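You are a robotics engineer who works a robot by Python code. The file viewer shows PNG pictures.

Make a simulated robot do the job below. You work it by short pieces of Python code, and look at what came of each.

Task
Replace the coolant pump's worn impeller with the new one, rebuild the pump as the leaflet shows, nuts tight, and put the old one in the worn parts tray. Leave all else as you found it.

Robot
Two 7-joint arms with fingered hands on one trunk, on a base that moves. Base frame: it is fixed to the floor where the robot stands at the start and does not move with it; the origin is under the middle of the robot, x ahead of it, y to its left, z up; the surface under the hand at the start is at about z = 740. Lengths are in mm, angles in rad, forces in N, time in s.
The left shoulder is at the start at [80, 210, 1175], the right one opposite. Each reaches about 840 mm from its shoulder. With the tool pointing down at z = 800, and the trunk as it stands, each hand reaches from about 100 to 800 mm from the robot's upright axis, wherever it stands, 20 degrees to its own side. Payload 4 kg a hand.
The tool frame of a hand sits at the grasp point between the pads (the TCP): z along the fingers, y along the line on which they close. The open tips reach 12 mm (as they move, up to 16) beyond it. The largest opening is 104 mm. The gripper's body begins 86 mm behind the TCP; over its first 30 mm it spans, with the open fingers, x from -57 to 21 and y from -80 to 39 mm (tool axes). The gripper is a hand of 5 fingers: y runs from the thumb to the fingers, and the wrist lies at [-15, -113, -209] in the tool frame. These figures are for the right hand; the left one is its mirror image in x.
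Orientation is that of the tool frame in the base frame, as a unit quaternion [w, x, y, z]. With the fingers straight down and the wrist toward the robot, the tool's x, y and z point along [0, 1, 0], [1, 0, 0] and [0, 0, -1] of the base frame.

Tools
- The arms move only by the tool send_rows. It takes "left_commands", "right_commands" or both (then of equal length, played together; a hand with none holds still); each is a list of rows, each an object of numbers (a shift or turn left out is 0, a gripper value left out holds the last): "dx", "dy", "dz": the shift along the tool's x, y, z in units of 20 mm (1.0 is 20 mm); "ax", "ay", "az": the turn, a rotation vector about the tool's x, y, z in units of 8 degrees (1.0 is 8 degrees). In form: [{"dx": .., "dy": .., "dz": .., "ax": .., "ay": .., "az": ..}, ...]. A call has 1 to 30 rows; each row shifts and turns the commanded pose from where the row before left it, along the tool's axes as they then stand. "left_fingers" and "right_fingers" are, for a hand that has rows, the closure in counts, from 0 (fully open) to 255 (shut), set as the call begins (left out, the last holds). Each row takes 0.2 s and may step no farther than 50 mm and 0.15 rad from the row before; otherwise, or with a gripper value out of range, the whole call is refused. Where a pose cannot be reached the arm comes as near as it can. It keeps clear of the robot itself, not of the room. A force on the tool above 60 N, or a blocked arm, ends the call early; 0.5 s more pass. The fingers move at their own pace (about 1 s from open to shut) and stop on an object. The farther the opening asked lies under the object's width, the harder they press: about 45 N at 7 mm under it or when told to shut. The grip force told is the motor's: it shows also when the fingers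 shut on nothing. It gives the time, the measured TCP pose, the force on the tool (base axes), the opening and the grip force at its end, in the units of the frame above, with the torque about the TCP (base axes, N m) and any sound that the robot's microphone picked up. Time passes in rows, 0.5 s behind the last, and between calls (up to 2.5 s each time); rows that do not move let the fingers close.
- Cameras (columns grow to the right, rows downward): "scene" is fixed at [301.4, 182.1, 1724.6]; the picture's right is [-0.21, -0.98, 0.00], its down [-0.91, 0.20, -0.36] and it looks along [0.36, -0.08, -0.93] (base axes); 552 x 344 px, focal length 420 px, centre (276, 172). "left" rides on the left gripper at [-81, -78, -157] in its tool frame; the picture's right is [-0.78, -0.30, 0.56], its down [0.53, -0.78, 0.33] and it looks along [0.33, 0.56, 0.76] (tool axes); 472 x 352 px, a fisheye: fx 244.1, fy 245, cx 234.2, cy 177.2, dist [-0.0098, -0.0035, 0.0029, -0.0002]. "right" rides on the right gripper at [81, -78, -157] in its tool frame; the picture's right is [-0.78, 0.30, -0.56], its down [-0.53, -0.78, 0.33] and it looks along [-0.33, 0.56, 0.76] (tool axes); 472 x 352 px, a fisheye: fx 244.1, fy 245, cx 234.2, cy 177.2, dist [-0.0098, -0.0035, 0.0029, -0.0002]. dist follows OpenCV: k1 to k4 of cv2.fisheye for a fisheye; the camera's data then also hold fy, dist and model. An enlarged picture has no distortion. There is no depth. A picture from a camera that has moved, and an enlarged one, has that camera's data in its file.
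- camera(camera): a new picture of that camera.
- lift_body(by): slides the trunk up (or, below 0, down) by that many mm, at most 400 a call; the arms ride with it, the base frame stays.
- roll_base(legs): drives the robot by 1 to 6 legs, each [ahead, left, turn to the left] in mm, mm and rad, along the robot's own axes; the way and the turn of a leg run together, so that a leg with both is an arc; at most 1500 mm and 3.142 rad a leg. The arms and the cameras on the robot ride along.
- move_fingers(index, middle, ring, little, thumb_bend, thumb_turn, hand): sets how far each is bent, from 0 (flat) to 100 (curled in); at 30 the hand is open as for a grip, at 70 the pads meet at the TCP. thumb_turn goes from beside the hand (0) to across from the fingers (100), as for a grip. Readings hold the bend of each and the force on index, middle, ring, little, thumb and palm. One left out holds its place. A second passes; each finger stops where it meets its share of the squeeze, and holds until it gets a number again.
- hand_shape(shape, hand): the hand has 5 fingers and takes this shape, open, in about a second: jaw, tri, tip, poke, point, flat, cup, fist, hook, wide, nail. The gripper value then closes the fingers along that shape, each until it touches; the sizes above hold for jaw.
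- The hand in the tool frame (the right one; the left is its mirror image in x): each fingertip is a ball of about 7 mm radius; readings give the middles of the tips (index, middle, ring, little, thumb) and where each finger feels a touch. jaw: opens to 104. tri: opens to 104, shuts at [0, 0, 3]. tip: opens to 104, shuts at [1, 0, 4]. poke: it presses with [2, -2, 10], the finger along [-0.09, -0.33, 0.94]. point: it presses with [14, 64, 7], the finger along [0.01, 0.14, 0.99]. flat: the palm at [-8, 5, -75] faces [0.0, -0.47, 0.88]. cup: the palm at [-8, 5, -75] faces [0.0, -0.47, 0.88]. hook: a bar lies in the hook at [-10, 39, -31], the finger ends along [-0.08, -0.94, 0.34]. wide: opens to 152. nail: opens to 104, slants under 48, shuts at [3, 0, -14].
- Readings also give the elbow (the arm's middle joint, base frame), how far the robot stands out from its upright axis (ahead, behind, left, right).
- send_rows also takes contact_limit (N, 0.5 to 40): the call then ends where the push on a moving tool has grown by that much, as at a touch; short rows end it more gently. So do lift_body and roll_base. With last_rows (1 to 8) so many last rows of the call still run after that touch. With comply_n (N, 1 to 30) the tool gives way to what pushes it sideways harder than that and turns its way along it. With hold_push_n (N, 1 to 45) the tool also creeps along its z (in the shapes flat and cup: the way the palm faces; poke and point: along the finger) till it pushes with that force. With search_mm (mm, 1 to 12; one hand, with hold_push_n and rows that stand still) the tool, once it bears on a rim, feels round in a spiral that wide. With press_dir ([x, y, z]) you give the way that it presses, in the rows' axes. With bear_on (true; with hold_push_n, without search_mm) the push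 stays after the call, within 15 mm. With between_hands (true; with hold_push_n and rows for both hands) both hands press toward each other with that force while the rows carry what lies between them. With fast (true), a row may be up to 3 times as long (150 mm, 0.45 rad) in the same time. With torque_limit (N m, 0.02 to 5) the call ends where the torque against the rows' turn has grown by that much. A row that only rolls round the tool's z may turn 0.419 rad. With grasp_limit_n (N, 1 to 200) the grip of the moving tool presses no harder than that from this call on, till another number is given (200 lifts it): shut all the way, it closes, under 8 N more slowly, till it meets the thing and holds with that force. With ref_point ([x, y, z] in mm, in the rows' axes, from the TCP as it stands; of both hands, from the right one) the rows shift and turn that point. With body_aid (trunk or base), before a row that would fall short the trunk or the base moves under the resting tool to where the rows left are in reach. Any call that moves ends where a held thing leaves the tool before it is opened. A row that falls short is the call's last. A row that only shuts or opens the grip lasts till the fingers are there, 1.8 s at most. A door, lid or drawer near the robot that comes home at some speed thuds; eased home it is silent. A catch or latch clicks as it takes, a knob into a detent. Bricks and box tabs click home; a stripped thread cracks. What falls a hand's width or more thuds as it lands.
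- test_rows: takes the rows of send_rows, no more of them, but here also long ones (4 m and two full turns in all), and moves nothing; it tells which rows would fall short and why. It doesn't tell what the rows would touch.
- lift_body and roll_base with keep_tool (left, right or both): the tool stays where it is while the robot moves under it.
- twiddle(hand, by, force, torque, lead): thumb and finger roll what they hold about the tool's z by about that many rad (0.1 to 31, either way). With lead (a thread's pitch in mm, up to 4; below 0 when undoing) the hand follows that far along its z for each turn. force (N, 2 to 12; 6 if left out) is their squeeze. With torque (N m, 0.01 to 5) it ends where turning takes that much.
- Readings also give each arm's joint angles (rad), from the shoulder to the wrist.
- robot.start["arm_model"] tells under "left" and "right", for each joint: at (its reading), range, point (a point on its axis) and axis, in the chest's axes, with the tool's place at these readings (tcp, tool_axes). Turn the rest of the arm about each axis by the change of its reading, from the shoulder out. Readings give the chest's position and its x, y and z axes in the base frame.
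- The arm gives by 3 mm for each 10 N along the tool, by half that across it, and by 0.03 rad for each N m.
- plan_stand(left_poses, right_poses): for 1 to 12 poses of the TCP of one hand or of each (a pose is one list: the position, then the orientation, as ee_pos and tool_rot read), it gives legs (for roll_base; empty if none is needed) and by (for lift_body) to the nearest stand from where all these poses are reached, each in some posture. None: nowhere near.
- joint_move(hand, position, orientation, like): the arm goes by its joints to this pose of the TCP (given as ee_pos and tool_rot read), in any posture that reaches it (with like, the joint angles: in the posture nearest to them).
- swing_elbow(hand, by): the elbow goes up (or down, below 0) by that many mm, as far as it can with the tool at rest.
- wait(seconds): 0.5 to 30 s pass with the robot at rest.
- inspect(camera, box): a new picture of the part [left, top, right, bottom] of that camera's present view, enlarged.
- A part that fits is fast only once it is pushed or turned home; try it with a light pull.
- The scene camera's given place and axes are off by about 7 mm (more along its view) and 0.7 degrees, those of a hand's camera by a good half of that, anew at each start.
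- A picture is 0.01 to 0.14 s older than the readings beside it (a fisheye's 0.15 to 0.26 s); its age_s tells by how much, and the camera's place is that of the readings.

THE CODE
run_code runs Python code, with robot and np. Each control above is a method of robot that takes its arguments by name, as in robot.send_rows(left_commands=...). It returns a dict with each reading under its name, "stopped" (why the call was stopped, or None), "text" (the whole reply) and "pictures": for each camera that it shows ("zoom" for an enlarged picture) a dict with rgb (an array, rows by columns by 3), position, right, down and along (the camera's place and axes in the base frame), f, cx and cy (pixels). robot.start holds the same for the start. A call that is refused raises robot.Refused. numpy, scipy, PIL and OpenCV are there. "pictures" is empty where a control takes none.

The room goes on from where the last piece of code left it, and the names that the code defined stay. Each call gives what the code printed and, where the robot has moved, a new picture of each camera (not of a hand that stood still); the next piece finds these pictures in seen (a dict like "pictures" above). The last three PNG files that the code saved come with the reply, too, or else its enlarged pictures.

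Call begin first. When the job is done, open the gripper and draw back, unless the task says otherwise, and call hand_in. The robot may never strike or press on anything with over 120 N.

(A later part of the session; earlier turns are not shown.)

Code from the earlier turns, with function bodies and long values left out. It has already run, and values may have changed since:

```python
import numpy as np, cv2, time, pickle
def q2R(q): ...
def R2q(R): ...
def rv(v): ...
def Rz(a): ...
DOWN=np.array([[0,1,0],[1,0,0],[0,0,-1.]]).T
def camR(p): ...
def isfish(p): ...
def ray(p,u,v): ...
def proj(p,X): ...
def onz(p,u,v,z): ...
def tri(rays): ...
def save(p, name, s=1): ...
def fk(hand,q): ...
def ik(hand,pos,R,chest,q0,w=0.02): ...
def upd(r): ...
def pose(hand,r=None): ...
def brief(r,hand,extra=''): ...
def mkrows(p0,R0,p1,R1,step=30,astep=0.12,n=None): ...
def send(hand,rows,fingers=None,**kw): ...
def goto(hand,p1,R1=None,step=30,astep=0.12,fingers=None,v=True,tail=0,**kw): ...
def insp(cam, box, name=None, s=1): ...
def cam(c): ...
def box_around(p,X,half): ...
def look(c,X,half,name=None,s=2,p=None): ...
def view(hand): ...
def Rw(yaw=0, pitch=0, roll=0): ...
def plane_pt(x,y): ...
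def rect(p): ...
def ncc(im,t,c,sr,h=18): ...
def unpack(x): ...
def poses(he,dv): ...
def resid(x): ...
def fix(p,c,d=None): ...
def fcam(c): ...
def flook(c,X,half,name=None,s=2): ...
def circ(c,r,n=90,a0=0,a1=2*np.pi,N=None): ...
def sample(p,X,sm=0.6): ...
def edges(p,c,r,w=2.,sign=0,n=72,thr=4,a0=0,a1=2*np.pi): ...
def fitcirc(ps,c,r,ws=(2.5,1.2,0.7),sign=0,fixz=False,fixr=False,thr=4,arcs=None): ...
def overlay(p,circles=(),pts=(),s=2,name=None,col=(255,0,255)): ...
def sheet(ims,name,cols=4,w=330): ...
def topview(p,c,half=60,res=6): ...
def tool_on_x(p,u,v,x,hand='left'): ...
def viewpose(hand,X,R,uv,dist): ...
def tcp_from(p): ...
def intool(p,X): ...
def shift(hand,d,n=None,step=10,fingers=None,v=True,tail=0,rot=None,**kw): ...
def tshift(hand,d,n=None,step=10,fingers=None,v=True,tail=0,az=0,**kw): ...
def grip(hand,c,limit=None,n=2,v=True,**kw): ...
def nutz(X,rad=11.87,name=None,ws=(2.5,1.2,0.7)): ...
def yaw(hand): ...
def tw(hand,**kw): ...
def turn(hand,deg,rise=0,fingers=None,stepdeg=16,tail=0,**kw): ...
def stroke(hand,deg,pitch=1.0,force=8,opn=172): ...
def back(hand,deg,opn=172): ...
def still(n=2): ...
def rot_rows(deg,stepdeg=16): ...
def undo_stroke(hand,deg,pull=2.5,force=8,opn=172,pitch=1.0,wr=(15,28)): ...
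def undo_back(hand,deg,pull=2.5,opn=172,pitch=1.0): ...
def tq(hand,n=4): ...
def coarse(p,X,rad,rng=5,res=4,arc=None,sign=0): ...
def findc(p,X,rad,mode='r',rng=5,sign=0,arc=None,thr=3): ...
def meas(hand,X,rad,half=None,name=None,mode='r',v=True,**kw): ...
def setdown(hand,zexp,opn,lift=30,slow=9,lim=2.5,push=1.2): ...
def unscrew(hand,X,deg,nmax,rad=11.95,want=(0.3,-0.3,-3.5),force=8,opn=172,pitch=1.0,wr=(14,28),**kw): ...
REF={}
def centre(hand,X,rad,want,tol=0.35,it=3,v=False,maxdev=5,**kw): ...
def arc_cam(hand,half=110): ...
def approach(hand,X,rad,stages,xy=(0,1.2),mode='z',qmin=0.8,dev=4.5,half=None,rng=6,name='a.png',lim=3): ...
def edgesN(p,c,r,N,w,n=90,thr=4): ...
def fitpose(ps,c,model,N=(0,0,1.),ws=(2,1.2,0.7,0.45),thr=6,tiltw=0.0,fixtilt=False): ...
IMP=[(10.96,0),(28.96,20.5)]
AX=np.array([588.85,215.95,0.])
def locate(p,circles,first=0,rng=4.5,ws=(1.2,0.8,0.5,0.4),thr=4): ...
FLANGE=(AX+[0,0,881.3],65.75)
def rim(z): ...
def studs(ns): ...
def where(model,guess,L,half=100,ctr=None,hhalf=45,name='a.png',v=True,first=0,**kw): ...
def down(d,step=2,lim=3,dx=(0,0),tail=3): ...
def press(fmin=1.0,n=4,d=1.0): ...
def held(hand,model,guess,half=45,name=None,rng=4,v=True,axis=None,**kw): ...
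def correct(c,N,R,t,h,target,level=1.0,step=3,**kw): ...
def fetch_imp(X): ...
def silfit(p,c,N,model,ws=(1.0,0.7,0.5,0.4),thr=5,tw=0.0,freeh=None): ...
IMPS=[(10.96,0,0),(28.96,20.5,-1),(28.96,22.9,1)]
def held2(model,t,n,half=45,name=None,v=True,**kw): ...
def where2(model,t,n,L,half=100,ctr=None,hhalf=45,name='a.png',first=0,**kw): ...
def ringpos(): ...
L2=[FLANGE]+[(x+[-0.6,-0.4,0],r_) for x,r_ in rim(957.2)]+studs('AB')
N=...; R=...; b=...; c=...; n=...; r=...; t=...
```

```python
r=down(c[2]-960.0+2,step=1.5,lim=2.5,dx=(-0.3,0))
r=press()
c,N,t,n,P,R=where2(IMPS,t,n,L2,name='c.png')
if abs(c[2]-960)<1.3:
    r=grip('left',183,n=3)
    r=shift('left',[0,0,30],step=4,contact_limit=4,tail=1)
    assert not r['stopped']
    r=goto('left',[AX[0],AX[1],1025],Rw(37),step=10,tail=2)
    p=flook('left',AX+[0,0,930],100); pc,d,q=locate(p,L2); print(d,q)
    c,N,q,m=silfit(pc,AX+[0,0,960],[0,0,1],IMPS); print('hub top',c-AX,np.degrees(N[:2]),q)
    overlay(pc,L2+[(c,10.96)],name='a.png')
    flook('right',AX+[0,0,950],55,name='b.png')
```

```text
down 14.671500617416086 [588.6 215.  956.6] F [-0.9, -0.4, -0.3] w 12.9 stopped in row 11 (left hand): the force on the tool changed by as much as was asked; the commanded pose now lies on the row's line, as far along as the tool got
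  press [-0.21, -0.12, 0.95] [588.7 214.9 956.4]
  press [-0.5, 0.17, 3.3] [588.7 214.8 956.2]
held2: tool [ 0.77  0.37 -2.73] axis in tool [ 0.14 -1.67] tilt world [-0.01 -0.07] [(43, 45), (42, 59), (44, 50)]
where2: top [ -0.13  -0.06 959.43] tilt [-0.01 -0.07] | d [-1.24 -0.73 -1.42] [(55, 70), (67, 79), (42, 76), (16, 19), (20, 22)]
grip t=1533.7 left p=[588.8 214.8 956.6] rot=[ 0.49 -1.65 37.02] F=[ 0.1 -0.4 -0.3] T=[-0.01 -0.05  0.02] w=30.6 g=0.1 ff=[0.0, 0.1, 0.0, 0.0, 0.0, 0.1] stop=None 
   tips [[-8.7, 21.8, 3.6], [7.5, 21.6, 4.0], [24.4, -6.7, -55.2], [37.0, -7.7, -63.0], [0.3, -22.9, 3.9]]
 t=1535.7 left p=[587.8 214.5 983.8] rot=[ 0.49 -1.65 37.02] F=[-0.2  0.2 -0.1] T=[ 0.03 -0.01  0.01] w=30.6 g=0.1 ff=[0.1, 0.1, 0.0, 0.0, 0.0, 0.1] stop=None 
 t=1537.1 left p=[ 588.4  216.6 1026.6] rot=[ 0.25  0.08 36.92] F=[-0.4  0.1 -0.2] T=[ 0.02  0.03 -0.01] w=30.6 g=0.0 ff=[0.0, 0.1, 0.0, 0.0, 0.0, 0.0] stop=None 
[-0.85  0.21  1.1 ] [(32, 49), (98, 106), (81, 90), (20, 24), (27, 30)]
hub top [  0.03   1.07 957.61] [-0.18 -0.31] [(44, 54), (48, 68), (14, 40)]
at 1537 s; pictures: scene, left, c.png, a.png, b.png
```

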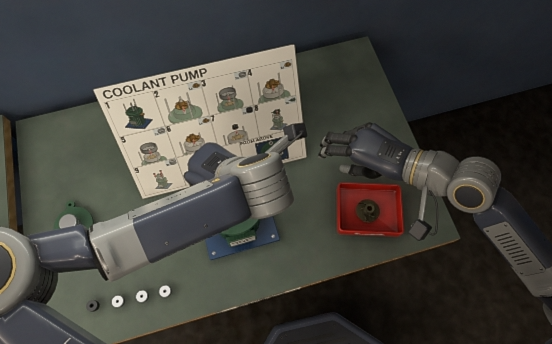

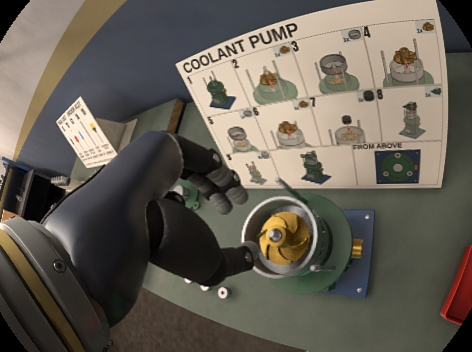

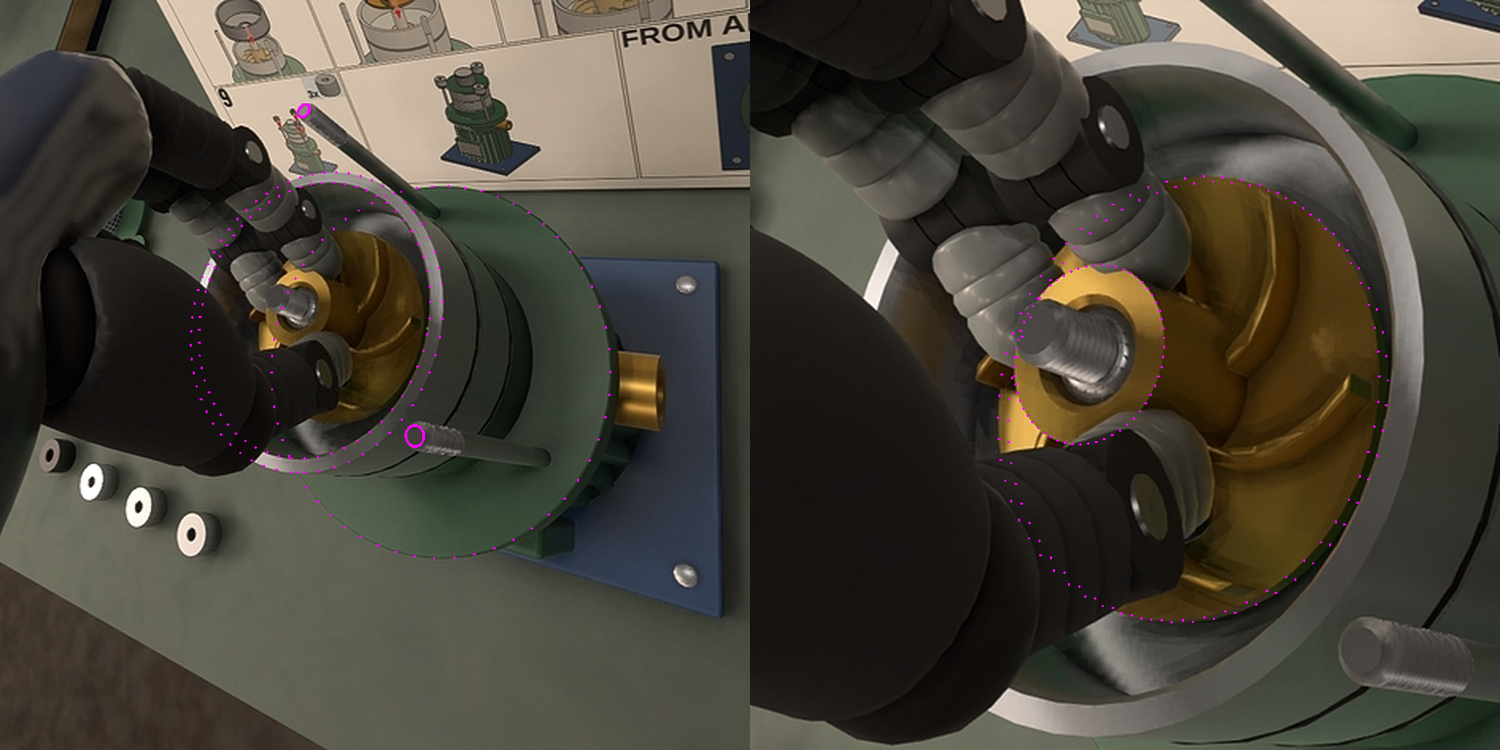

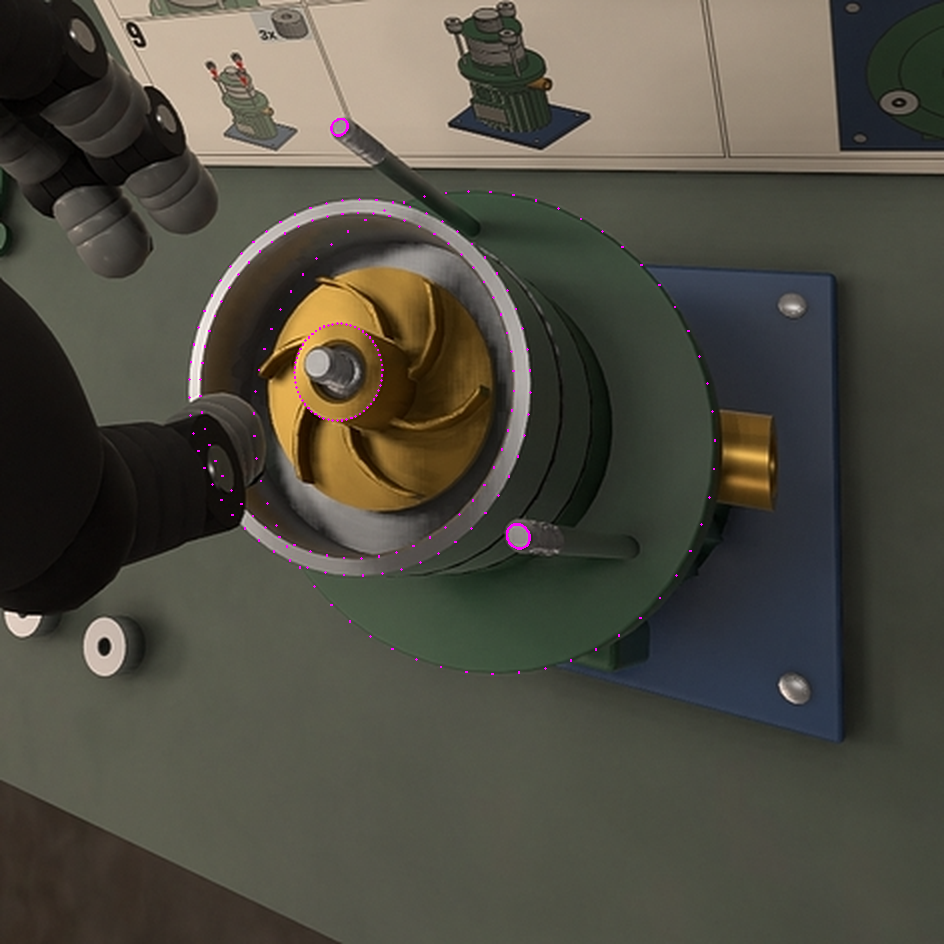

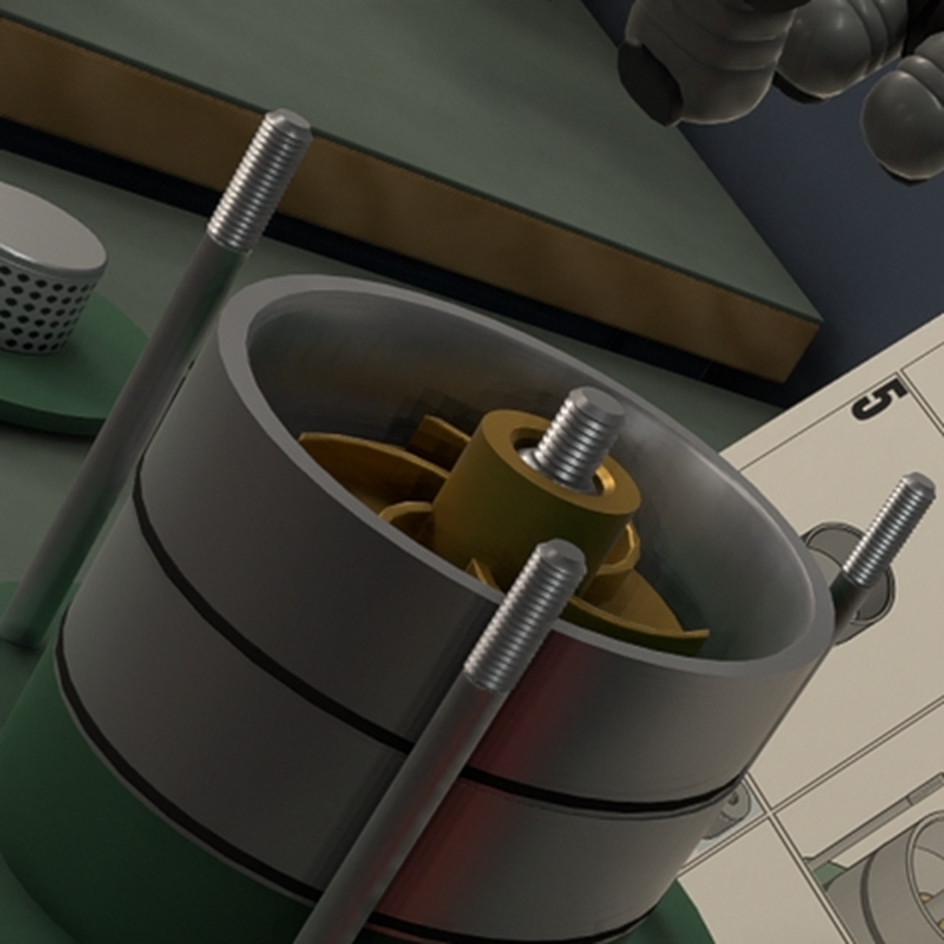

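```python
for k,v in REF.items():
    if isinstance(v,(list,tuple)): print(k,[(x['cam'],x['position'],x['f']) for x in v])
    else: print(k,v['cam'],v['position'],v['f'])
pr=REF['imp3'][1]
p=flook('right',AX+[0,0,935],80); print(p['position'],p['f'])
sheet([pr['rgb'],p['rgb']],'a.png',2,750)
```

```text
right_cover right [ 425.3   -40.32 1103.13] 785.3
scene_cover scene [ 309.48  181.85 1731.07] 1742.6
left_cover left [ 512.53  140.25 1190.88] 653.1
open [('scene', array([ 309.48,  181.85, 1731.07]), 2259.9), ('right', array([ 425.4 ,  -40.32, 1103.13]), 841.7), ('left', array([ 462.93,  281.53, 1176.59]), 682.5), ('left', array([ 512.36,  135.93, 1179.49]), 736.1)]
imp3 [('scene', array([ 309.48,  181.85, 1731.07]), 2836.0), ('right', array([ 424.9 ,  -39.82, 1103.03]), 1206.0), ('left', array([ 473.63,  244.78, 1176.88]), 965.4), ('left', array([ 572.2 ,  108.92, 1164.99]), 1009.6)]
imp2 [('scene', array([ 309.48,  181.85, 1731.07]), 2629.7), ('right', array([ 425.2 ,  -41.92, 1102.23]), 1108.8), ('left', array([ 570.59,  109.22, 1161.2 ]), 947.7)]
imp1 [('scene', array([ 309.48,  181.85, 1731.07]), 2728.9), ('right', array([ 424.9 ,  -40.72, 1103.23]), 1140.4), ('left', array([ 573.77,  106.04, 1154.4 ]), 1005.0)]
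[ 423.39  -55.72 1101.12] 751.8
at 1537 s; pictures: a.png
```

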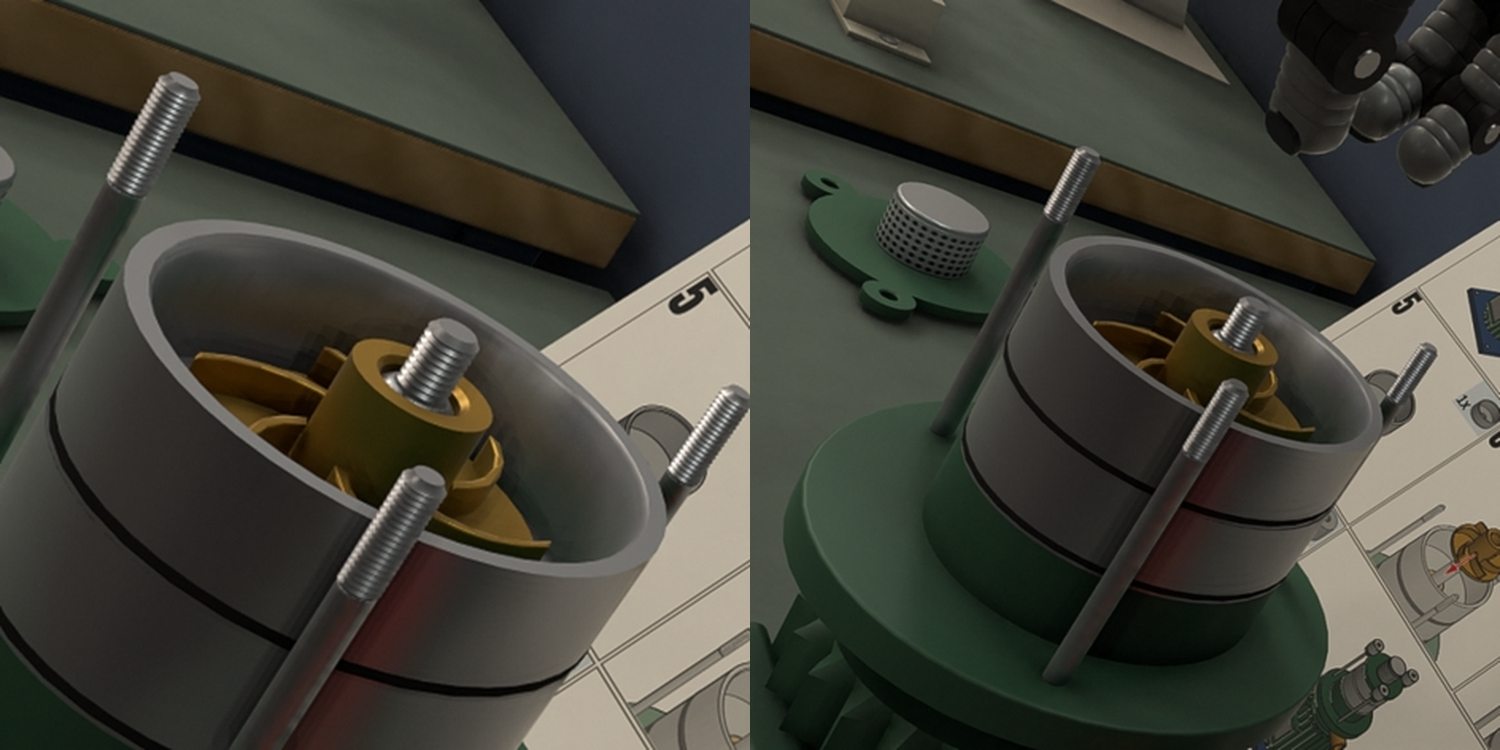

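```python
r=goto('left',[520,470,1020],Rw(10),step=25,astep=0.08,tail=0,fingers=160)
X=np.array([463.3,565.3,756.5])
r=goto('left',[X[0],X[1],815],DOWN,step=20,tail=2); print(r['left_elbow'])
p=flook('left',X,28,name='b.png')
c,t,p=meas('left',X,11.0,half=28,mode='z',rng=6,name='a.png')
```

```text
t=1540.4 left p=[ 521.8  469.4 1015.7] rot=[-0.16 -0.16 10.23] F=[0.2 0.  0.1] T=[ 0.04 -0.03 -0.01] w=37.7 g=0.1 ff=[0.1, 0.0, 0.0, 0.1, 0.1, 0.0] stop=None 
 t=1544.0 left p=[461.3 564.7 817.6] rot=[-0.41  0.08  0.16] F=[0.3 0.3 0.2] T=[-0.03 -0.03  0.02] w=37.7 g=0.2 ff=[0.1, 0.0, 0.1, 0.0, 0.1, 0.0] stop=None 
[95.7, 562.0, 1187.9]
meas left: c=[459.01 561.31 756.5 ] r=10.94 q=0.88 n=58 tool=[-2.95 -3.83 61.69]
at 1544 s; pictures: scene, left, b.png, a.png
```

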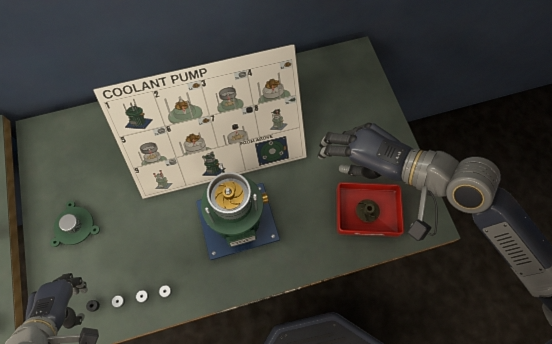

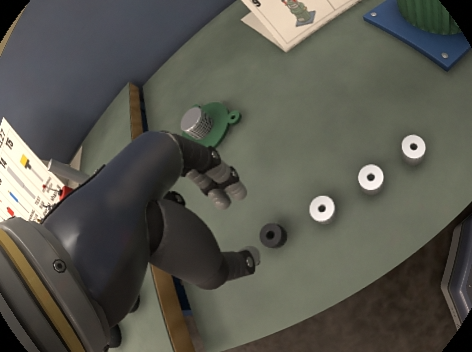

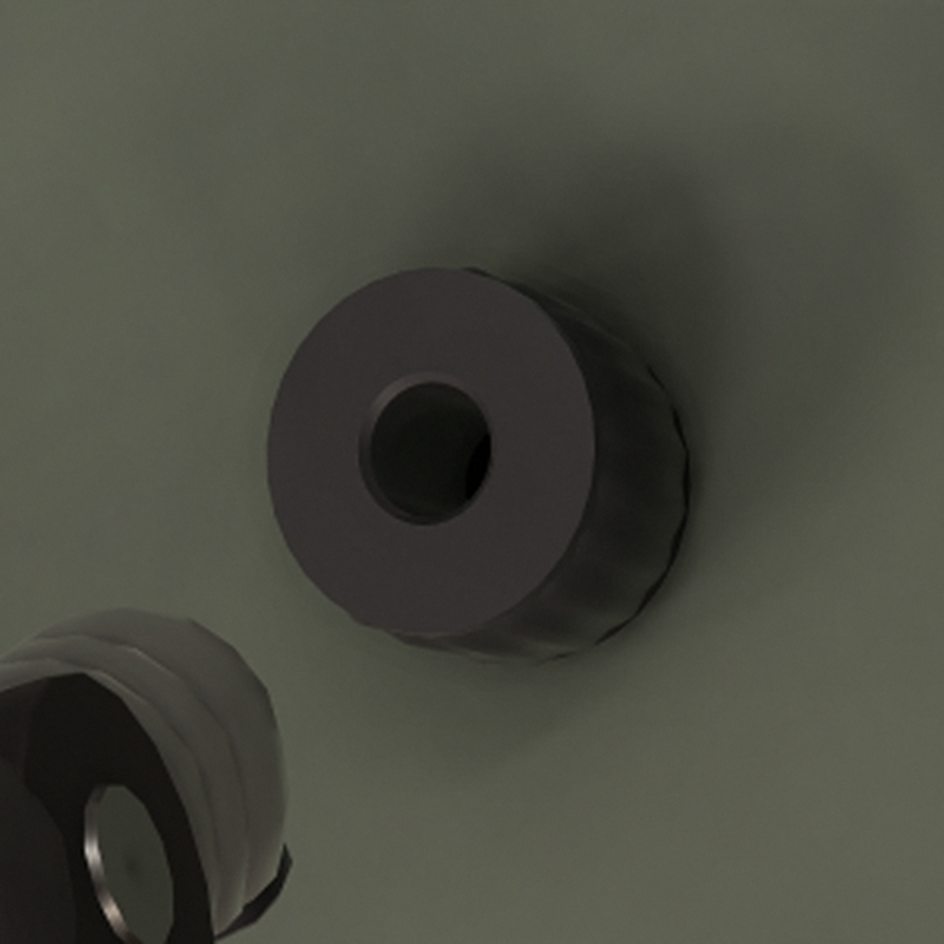

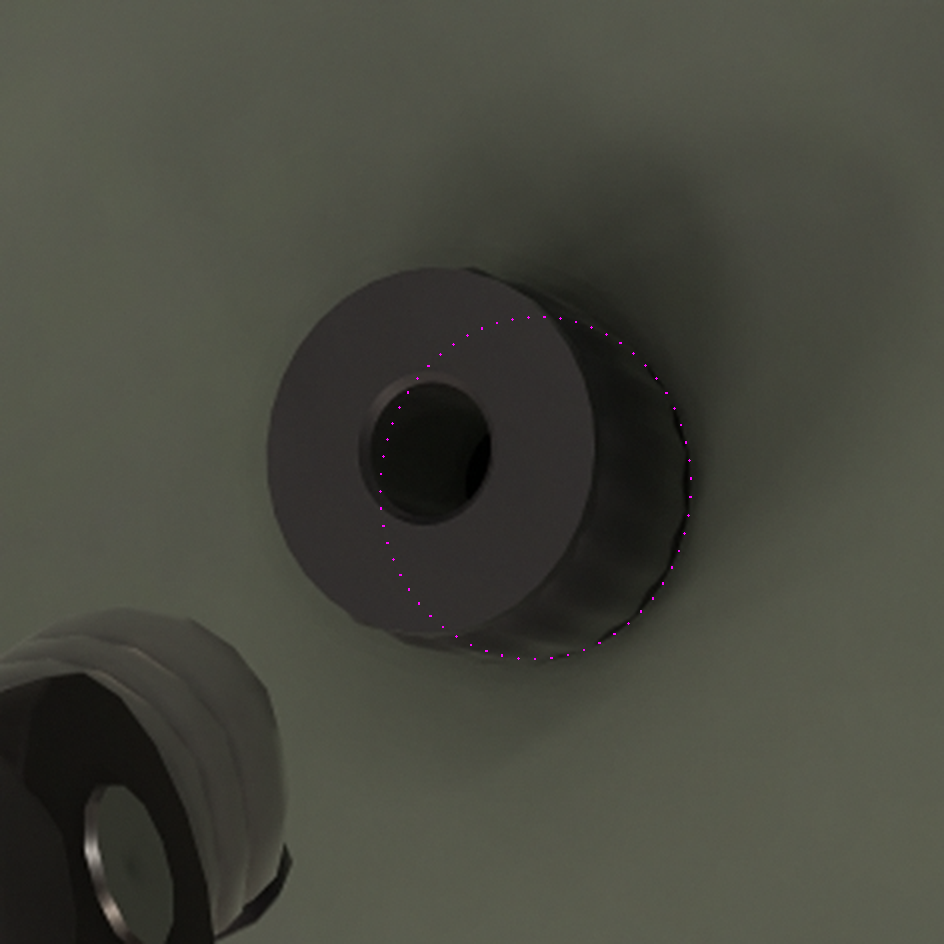

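```python
p=flook('left',[464,566,752],24)
c,r1,q,m=findc(p,[465,567.5,756.5],11.6,'z',rng=3); print(c,r1,q,m)
c2,r2,q2,m=fitcirc([p],c,4.7,ws=(0.6,0.4,0.3),fixz=True,thr=2); print(c2,r2,q2,m)
# lower edge: height at which a circle of the same radius stands under the top
o=p['position']; cb=np.array([459.01,561.31,756.5]); d=cb-o; k=((c[:2]-o[:2])@d[:2])/(d[:2]@d[:2]); print('bottom',o+k*d,10.94*k)
overlay(p,[(c,r1),(c2,r2)],name='a.png')
print(intool(p,c))
```

```text
[464.54 567.1  756.5 ] 12.028119926358874 0.9444444444444444 72
[464.39 567.32 756.5 ] 4.802762558281279 1.0 56
bottom [464.56 567.09 739.65] 11.787580622762668
[ 2.84  1.71 61.67]
at 1544 s; pictures: a.png
```

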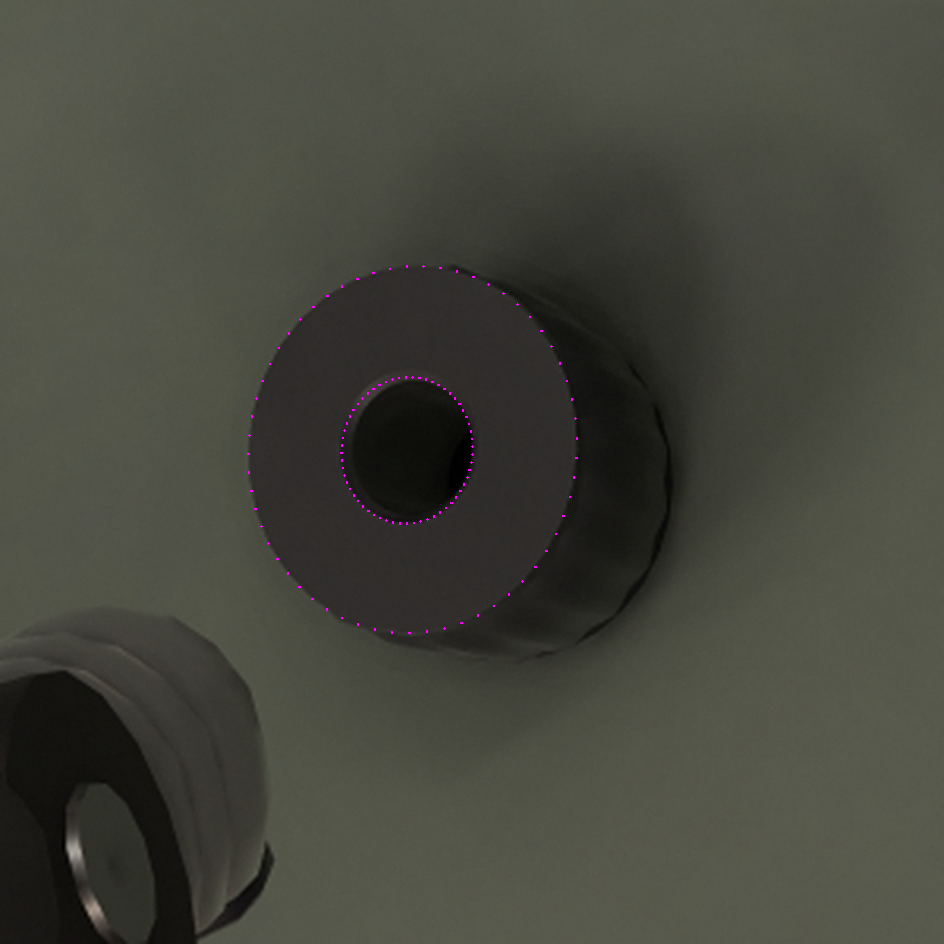

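```python
t=intool(p,c)
r=tshift('left',t-[0.4,0.3,25],step=6,contact_limit=3,tail=2); assert not r['stopped']
c,t,p=meas('left',[464.5,567.1,757.5],11.95,half=26,mode='r',rng=2.5)
NS=[(11.95,0,0),(11.85,16,1)]
P,R=tcp_from(p)
c,N,q,m=silfit(p,c,[0,0,1],NS,tw=5,freeh=1,thr=2); print(c,np.degrees(N[:2]),q,m)
overlay(p,[(c,11.95),(c-[0,0,m[1][1]],11.85)],name='a.png'); t=intool(p,c)
r=tshift('left',t-[0.4,0.3,10],step=4,contact_limit=3,tail=2); assert not r['stopped']
c,t,p=meas('left',c,11.95,half=26,mode='r',rng=2.5)
c,N,q,m=silfit(p,c,[0,0,1],NS,tw=5,freeh=1,thr=2); print(c,np.degrees(N[:2]),q,m)
overlay(p,[(c,11.95),(c-[0,0,m[1][1]],11.85)],name='b.png'); t=intool(p,c); print(t)
```

```text
t=1546.0 left p=[464.8 568.9 780.9] rot=[-0.41  0.08  0.16] F=[-0.6  1.  -0.9] T=[-0.01  0.01 -0.03] w=37.7 g=0.1 ff=[0.1, 0.0, 0.1, 0.1, 0.1, 0.0] stop=None 
meas left: c=[462.14 566.42 757.11] r=11.95 q=0.94 n=71 tool=[-2.67 -2.16 24.28]
[462.21 566.5  756.91] [-0.  0.] [(50, 57), (19, 26)] [[11.95, 0, 0], [11.85, np.float64(16.223621042806656), 1]]
 t=1547.4 left p=[462.4 565.5 765.8] rot=[-0.41  0.08  0.32] F=[0.  0.9 0. ] T=[-0.04 -0.01  0.03] w=37.7 g=0.1 ff=[0.1, 0.0, 0.0, 0.0, 0.1, 0.0] stop=None 
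meas left: c=[462.09 566.25 758.38] r=11.95 q=0.99 n=71 tool=[-0.39  0.89  8.37]
[462.18 566.32 758.21] [ 0. -0.] [(50, 59), (16, 26)] [[11.95, 0, 0], [11.85, np.float64(16.213675365257508), 1]]
[-0.31  0.98  8.54]
at 1547 s; pictures: scene, left, a.png, b.png
```

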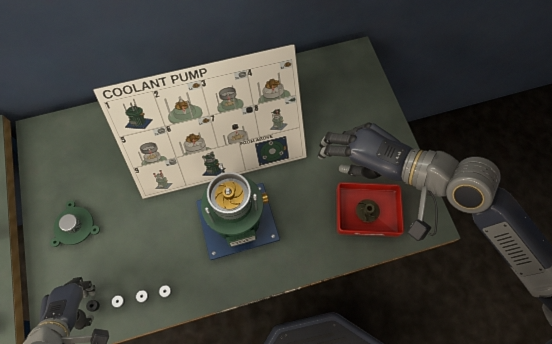

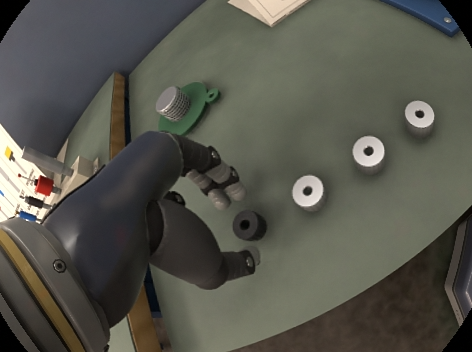

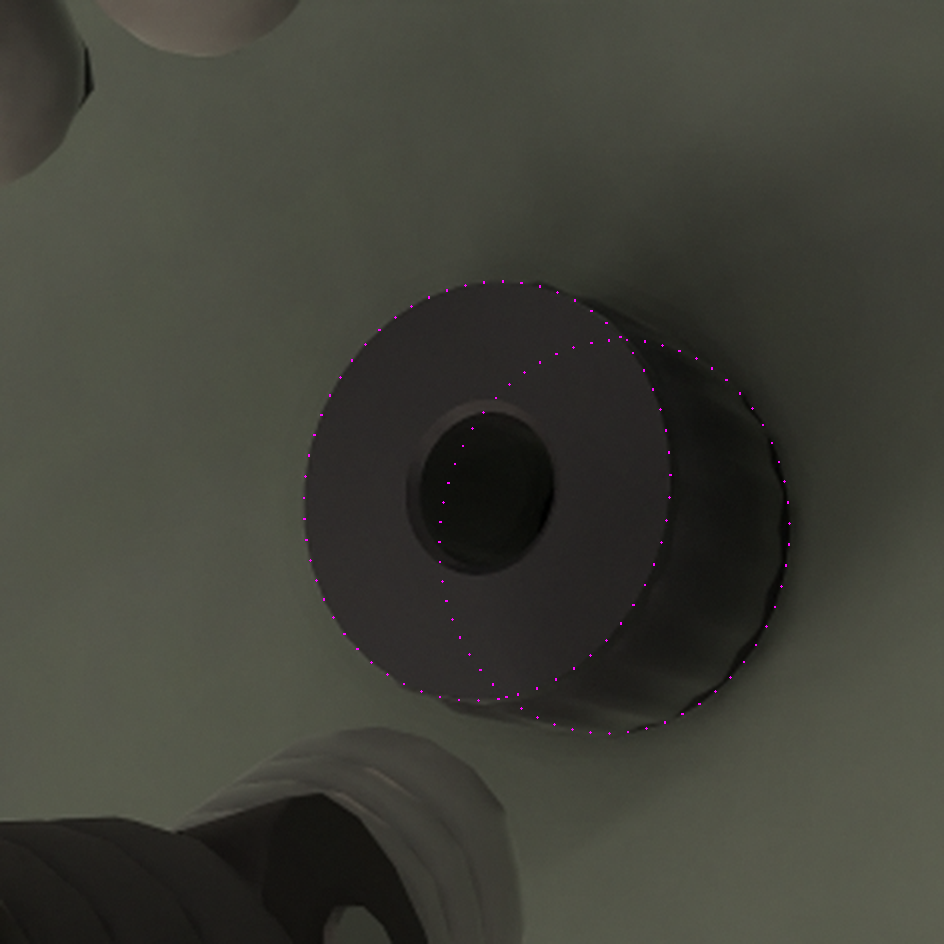

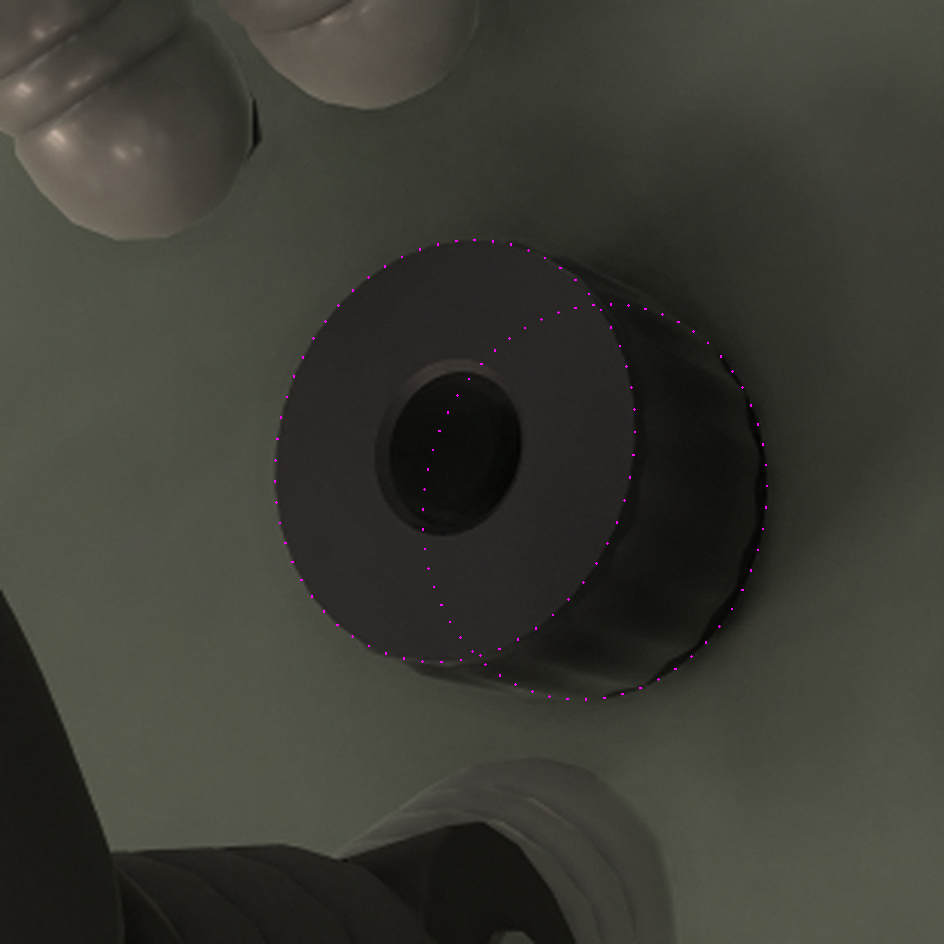

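```python
NS=[(11.95,0,0),(11.85,16.2,1)]
r=tshift('left',t-[0.4,0.3,-2.2],step=3,contact_limit=3,tail=2); assert not r['stopped']
c,t,p=meas('left',c,11.95,half=26,mode='r',rng=2.5)
t,n,c,N,p,im=held2(NS,t,[0,0,1],half=26,thr=2,tw=3)
r=grip('left',255,limit=10,n=4); print(r.get('left_touch'))
if 12<r['left_width']<24:
    r=tshift('left',[0,0,-25],step=4,tail=3); print(r['left_mean force'],r.get('left_touch'))
t,n,c,N,p,im=held2(NS,[0.5,0.4,t[2]],[0,0,1],half=26,thr=2,name='b.png',ws=(1.5,1,0.7,0.5,0.4))
```

```text
t=1548.8 left p=[463.5 564.2 755. ] rot=[-0.32  0.    0.16] F=[-0.3  0.4 -0.1] T=[0.01 0.   0.  ] w=37.7 g=0.0 ff=[0.0, 0.0, 0.0, 0.0, 0.0, 0.1] stop=None 
meas left: c=[463.44 565.74 756.92] r=11.95 q=0.94 n=71 tool=[ 1.18 -0.3  -1.95]
held2: tool [ 1.3  -0.16 -1.75] axis in tool [-0. -0.] tilt world [-0.05  0.19] [(54, 58), (21, 24)]
grip t=1550.7 left p=[463.4 564.3 754.9] rot=[-0.41  0.08  0.16] F=[-0.3  0.1  0.4] T=[0.02 0.   0.04] w=18.0 g=6.9 ff=[3.3, 3.5, 0.1, 0.0, 5.8, 0.0] stop=None 
   tips [[-9.0, 13.5, 4.5], [8.3, 13.9, 2.9], [24.6, -6.5, -61.0], [35.4, -6.8, -66.7], [0.0, -17.4, 1.8]]
[[-4.9, 9.5, 4.5], [5.2, 10.3, 3.0], None, None, [0.2, -10.9, 1.9]]
 t=1552.9 left p=[462.5 564.5 780.6] rot=[-0.41  0.08  0.16] F=[-0.1 -1.  -0.3] T=[-0.02 -0.02 -0.02] w=17.8 g=7.2 ff=[3.3, 3.3, 0.0, 0.0, 5.8, 0.1] stop=None 
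[-0.03, 0.02, -0.32] [[-5.3, 9.5, 3.9], [5.7, 9.5, 2.7], None, None, [-0.6, -11.7, 3.8]]
held2: tool [ 1.79  0.14 -1.9 ] axis in tool [-0.45  0.04] tilt world [-0.14  0.65] [(46, 53), (22, 25)]
at 1553 s; pictures: scene, left, b.png
```

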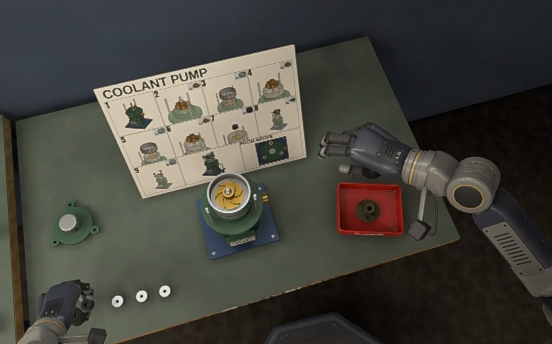

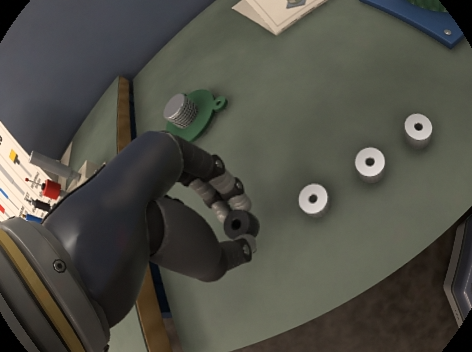

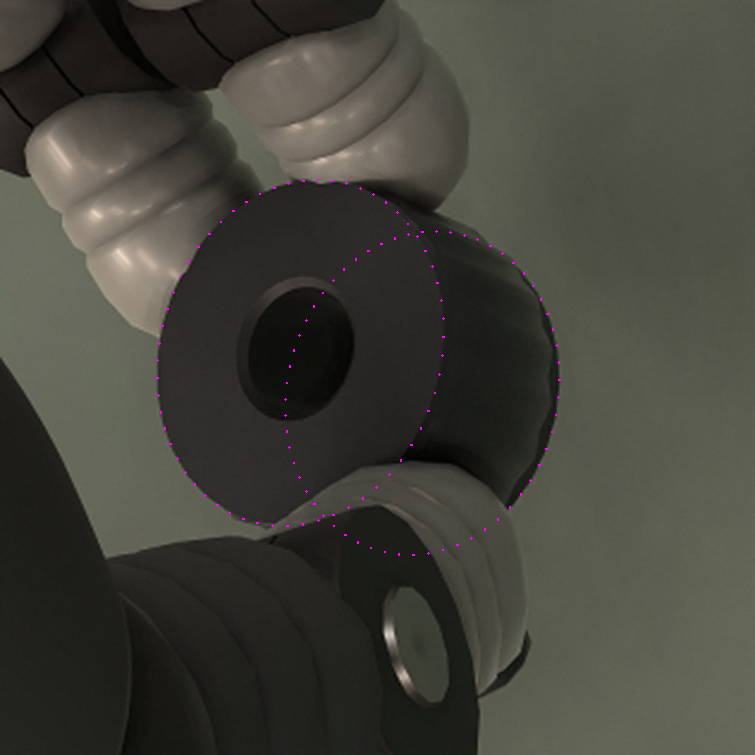

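```python
r=goto('left',[490,520,1020],DOWN,step=22,tail=1)
r=goto('left',[AX[0],AX[1],1015],Rw(45),step=16,astep=0.07,tail=3); print(r['left_elbow'],r.get('left_touch'))
c,N,t,n,P,R=where2(NS,t,n,L2,hhalf=26,thr=2,ws=(1.5,1,0.7,0.5,0.4)); print('bottom',c-16.2*N-AX)
```

```text
t=1555.8 left p=[ 490.4  517.9 1020. ] rot=[ 0.08 -0.08 -0.24] F=[ 0.2 -0.2 -0.9] T=[0.03 0.   0.02] w=17.4 g=7.2 ff=[3.3, 3.5, 0.1, 0.0, 5.8, 0.1] stop=None 
 t=1560.4 left p=[ 588.   216.5 1015.1] rot=[ 0.08 -0.08 44.82] F=[ 0.6 -0.8 -0.2] T=[-0.01  0.    0.  ] w=17.4 g=6.9 ff=[3.3, 3.6, 0.0, 0.0, 5.8, 0.1] stop=None 
[434.7, 439.0, 1271.3] [[-5.0, 10.6, 3.6], [5.4, 10.1, 2.9], None, None, [0.1, -11.0, 3.4]]
held2: tool [ 1.8   0.02 -2.09] axis in tool [-0.22 -0.22] tilt world [-0.19  0.12] [(44, 53), (17, 22)]
where2: top [  -1.46    1.92 1017.78] tilt [-0.19  0.12] | d [ 0.97 -0.41  0.26] [(29, 39), (90, 93), (67, 81), (20, 26), (19, 23)]
bottom [  -1.4     1.88 1001.58]
at 1560 s; pictures: scene, left, a.png
```

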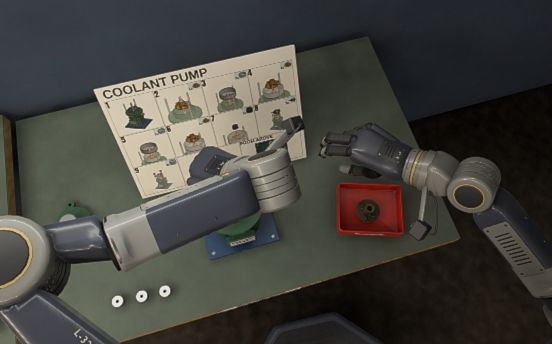

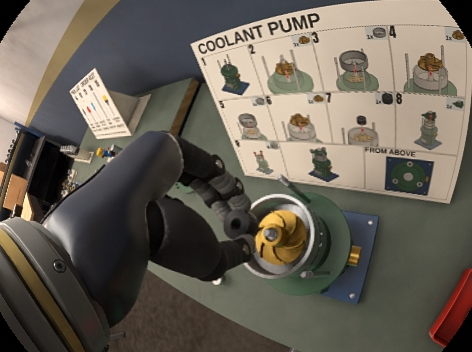

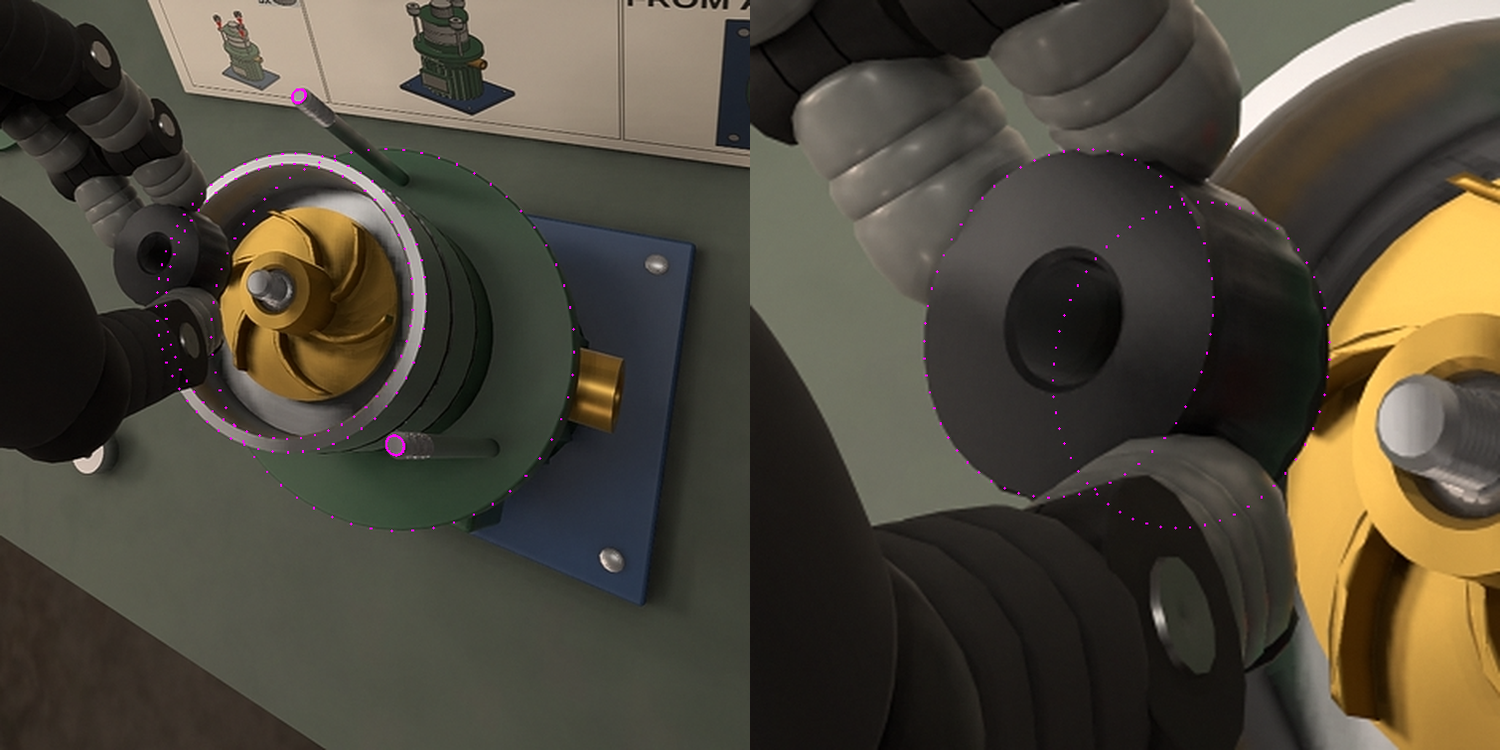

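```python
r=correct(c,N,R,t,16.2,AX+[0.1,0.2,974],level=0,contact_limit=3); brief(r,'left')
c,N,t,n,P,R=where2(NS,t,n,L2,hhalf=26,thr=2); b=c-16.2*N-AX; print('bottom',b)
p=flook('right',AX+[0,0,972],28,name='b.png')
```

```text
t=1563.7 left p=[589.2 214.4 986.3] rot=[ 0.08 -0.08 44.72] F=[-1.1  0.2 -0.1] T=[ 0.01  0.02 -0.01] w=17.8 g=7.7 ff=[3.7, 3.8, 0.0, 0.0, 6.4, 0.1] stop=None 
held2: tool [ 1.94  0.69 -1.89] axis in tool [-0.54 -0.6 ] tilt world [-0.1   0.71] [(43, 50), (20, 25)]
where2: top [  0.42   1.05 988.54] tilt [-0.1   0.71] | d [ 0.23  0.56 -0.79] [(32, 63), (88, 96), (64, 80), (11, 14), (14, 21)]
bottom [  0.45   0.85 972.34]
at 1564 s; pictures: scene, left, a.png, b.png
```

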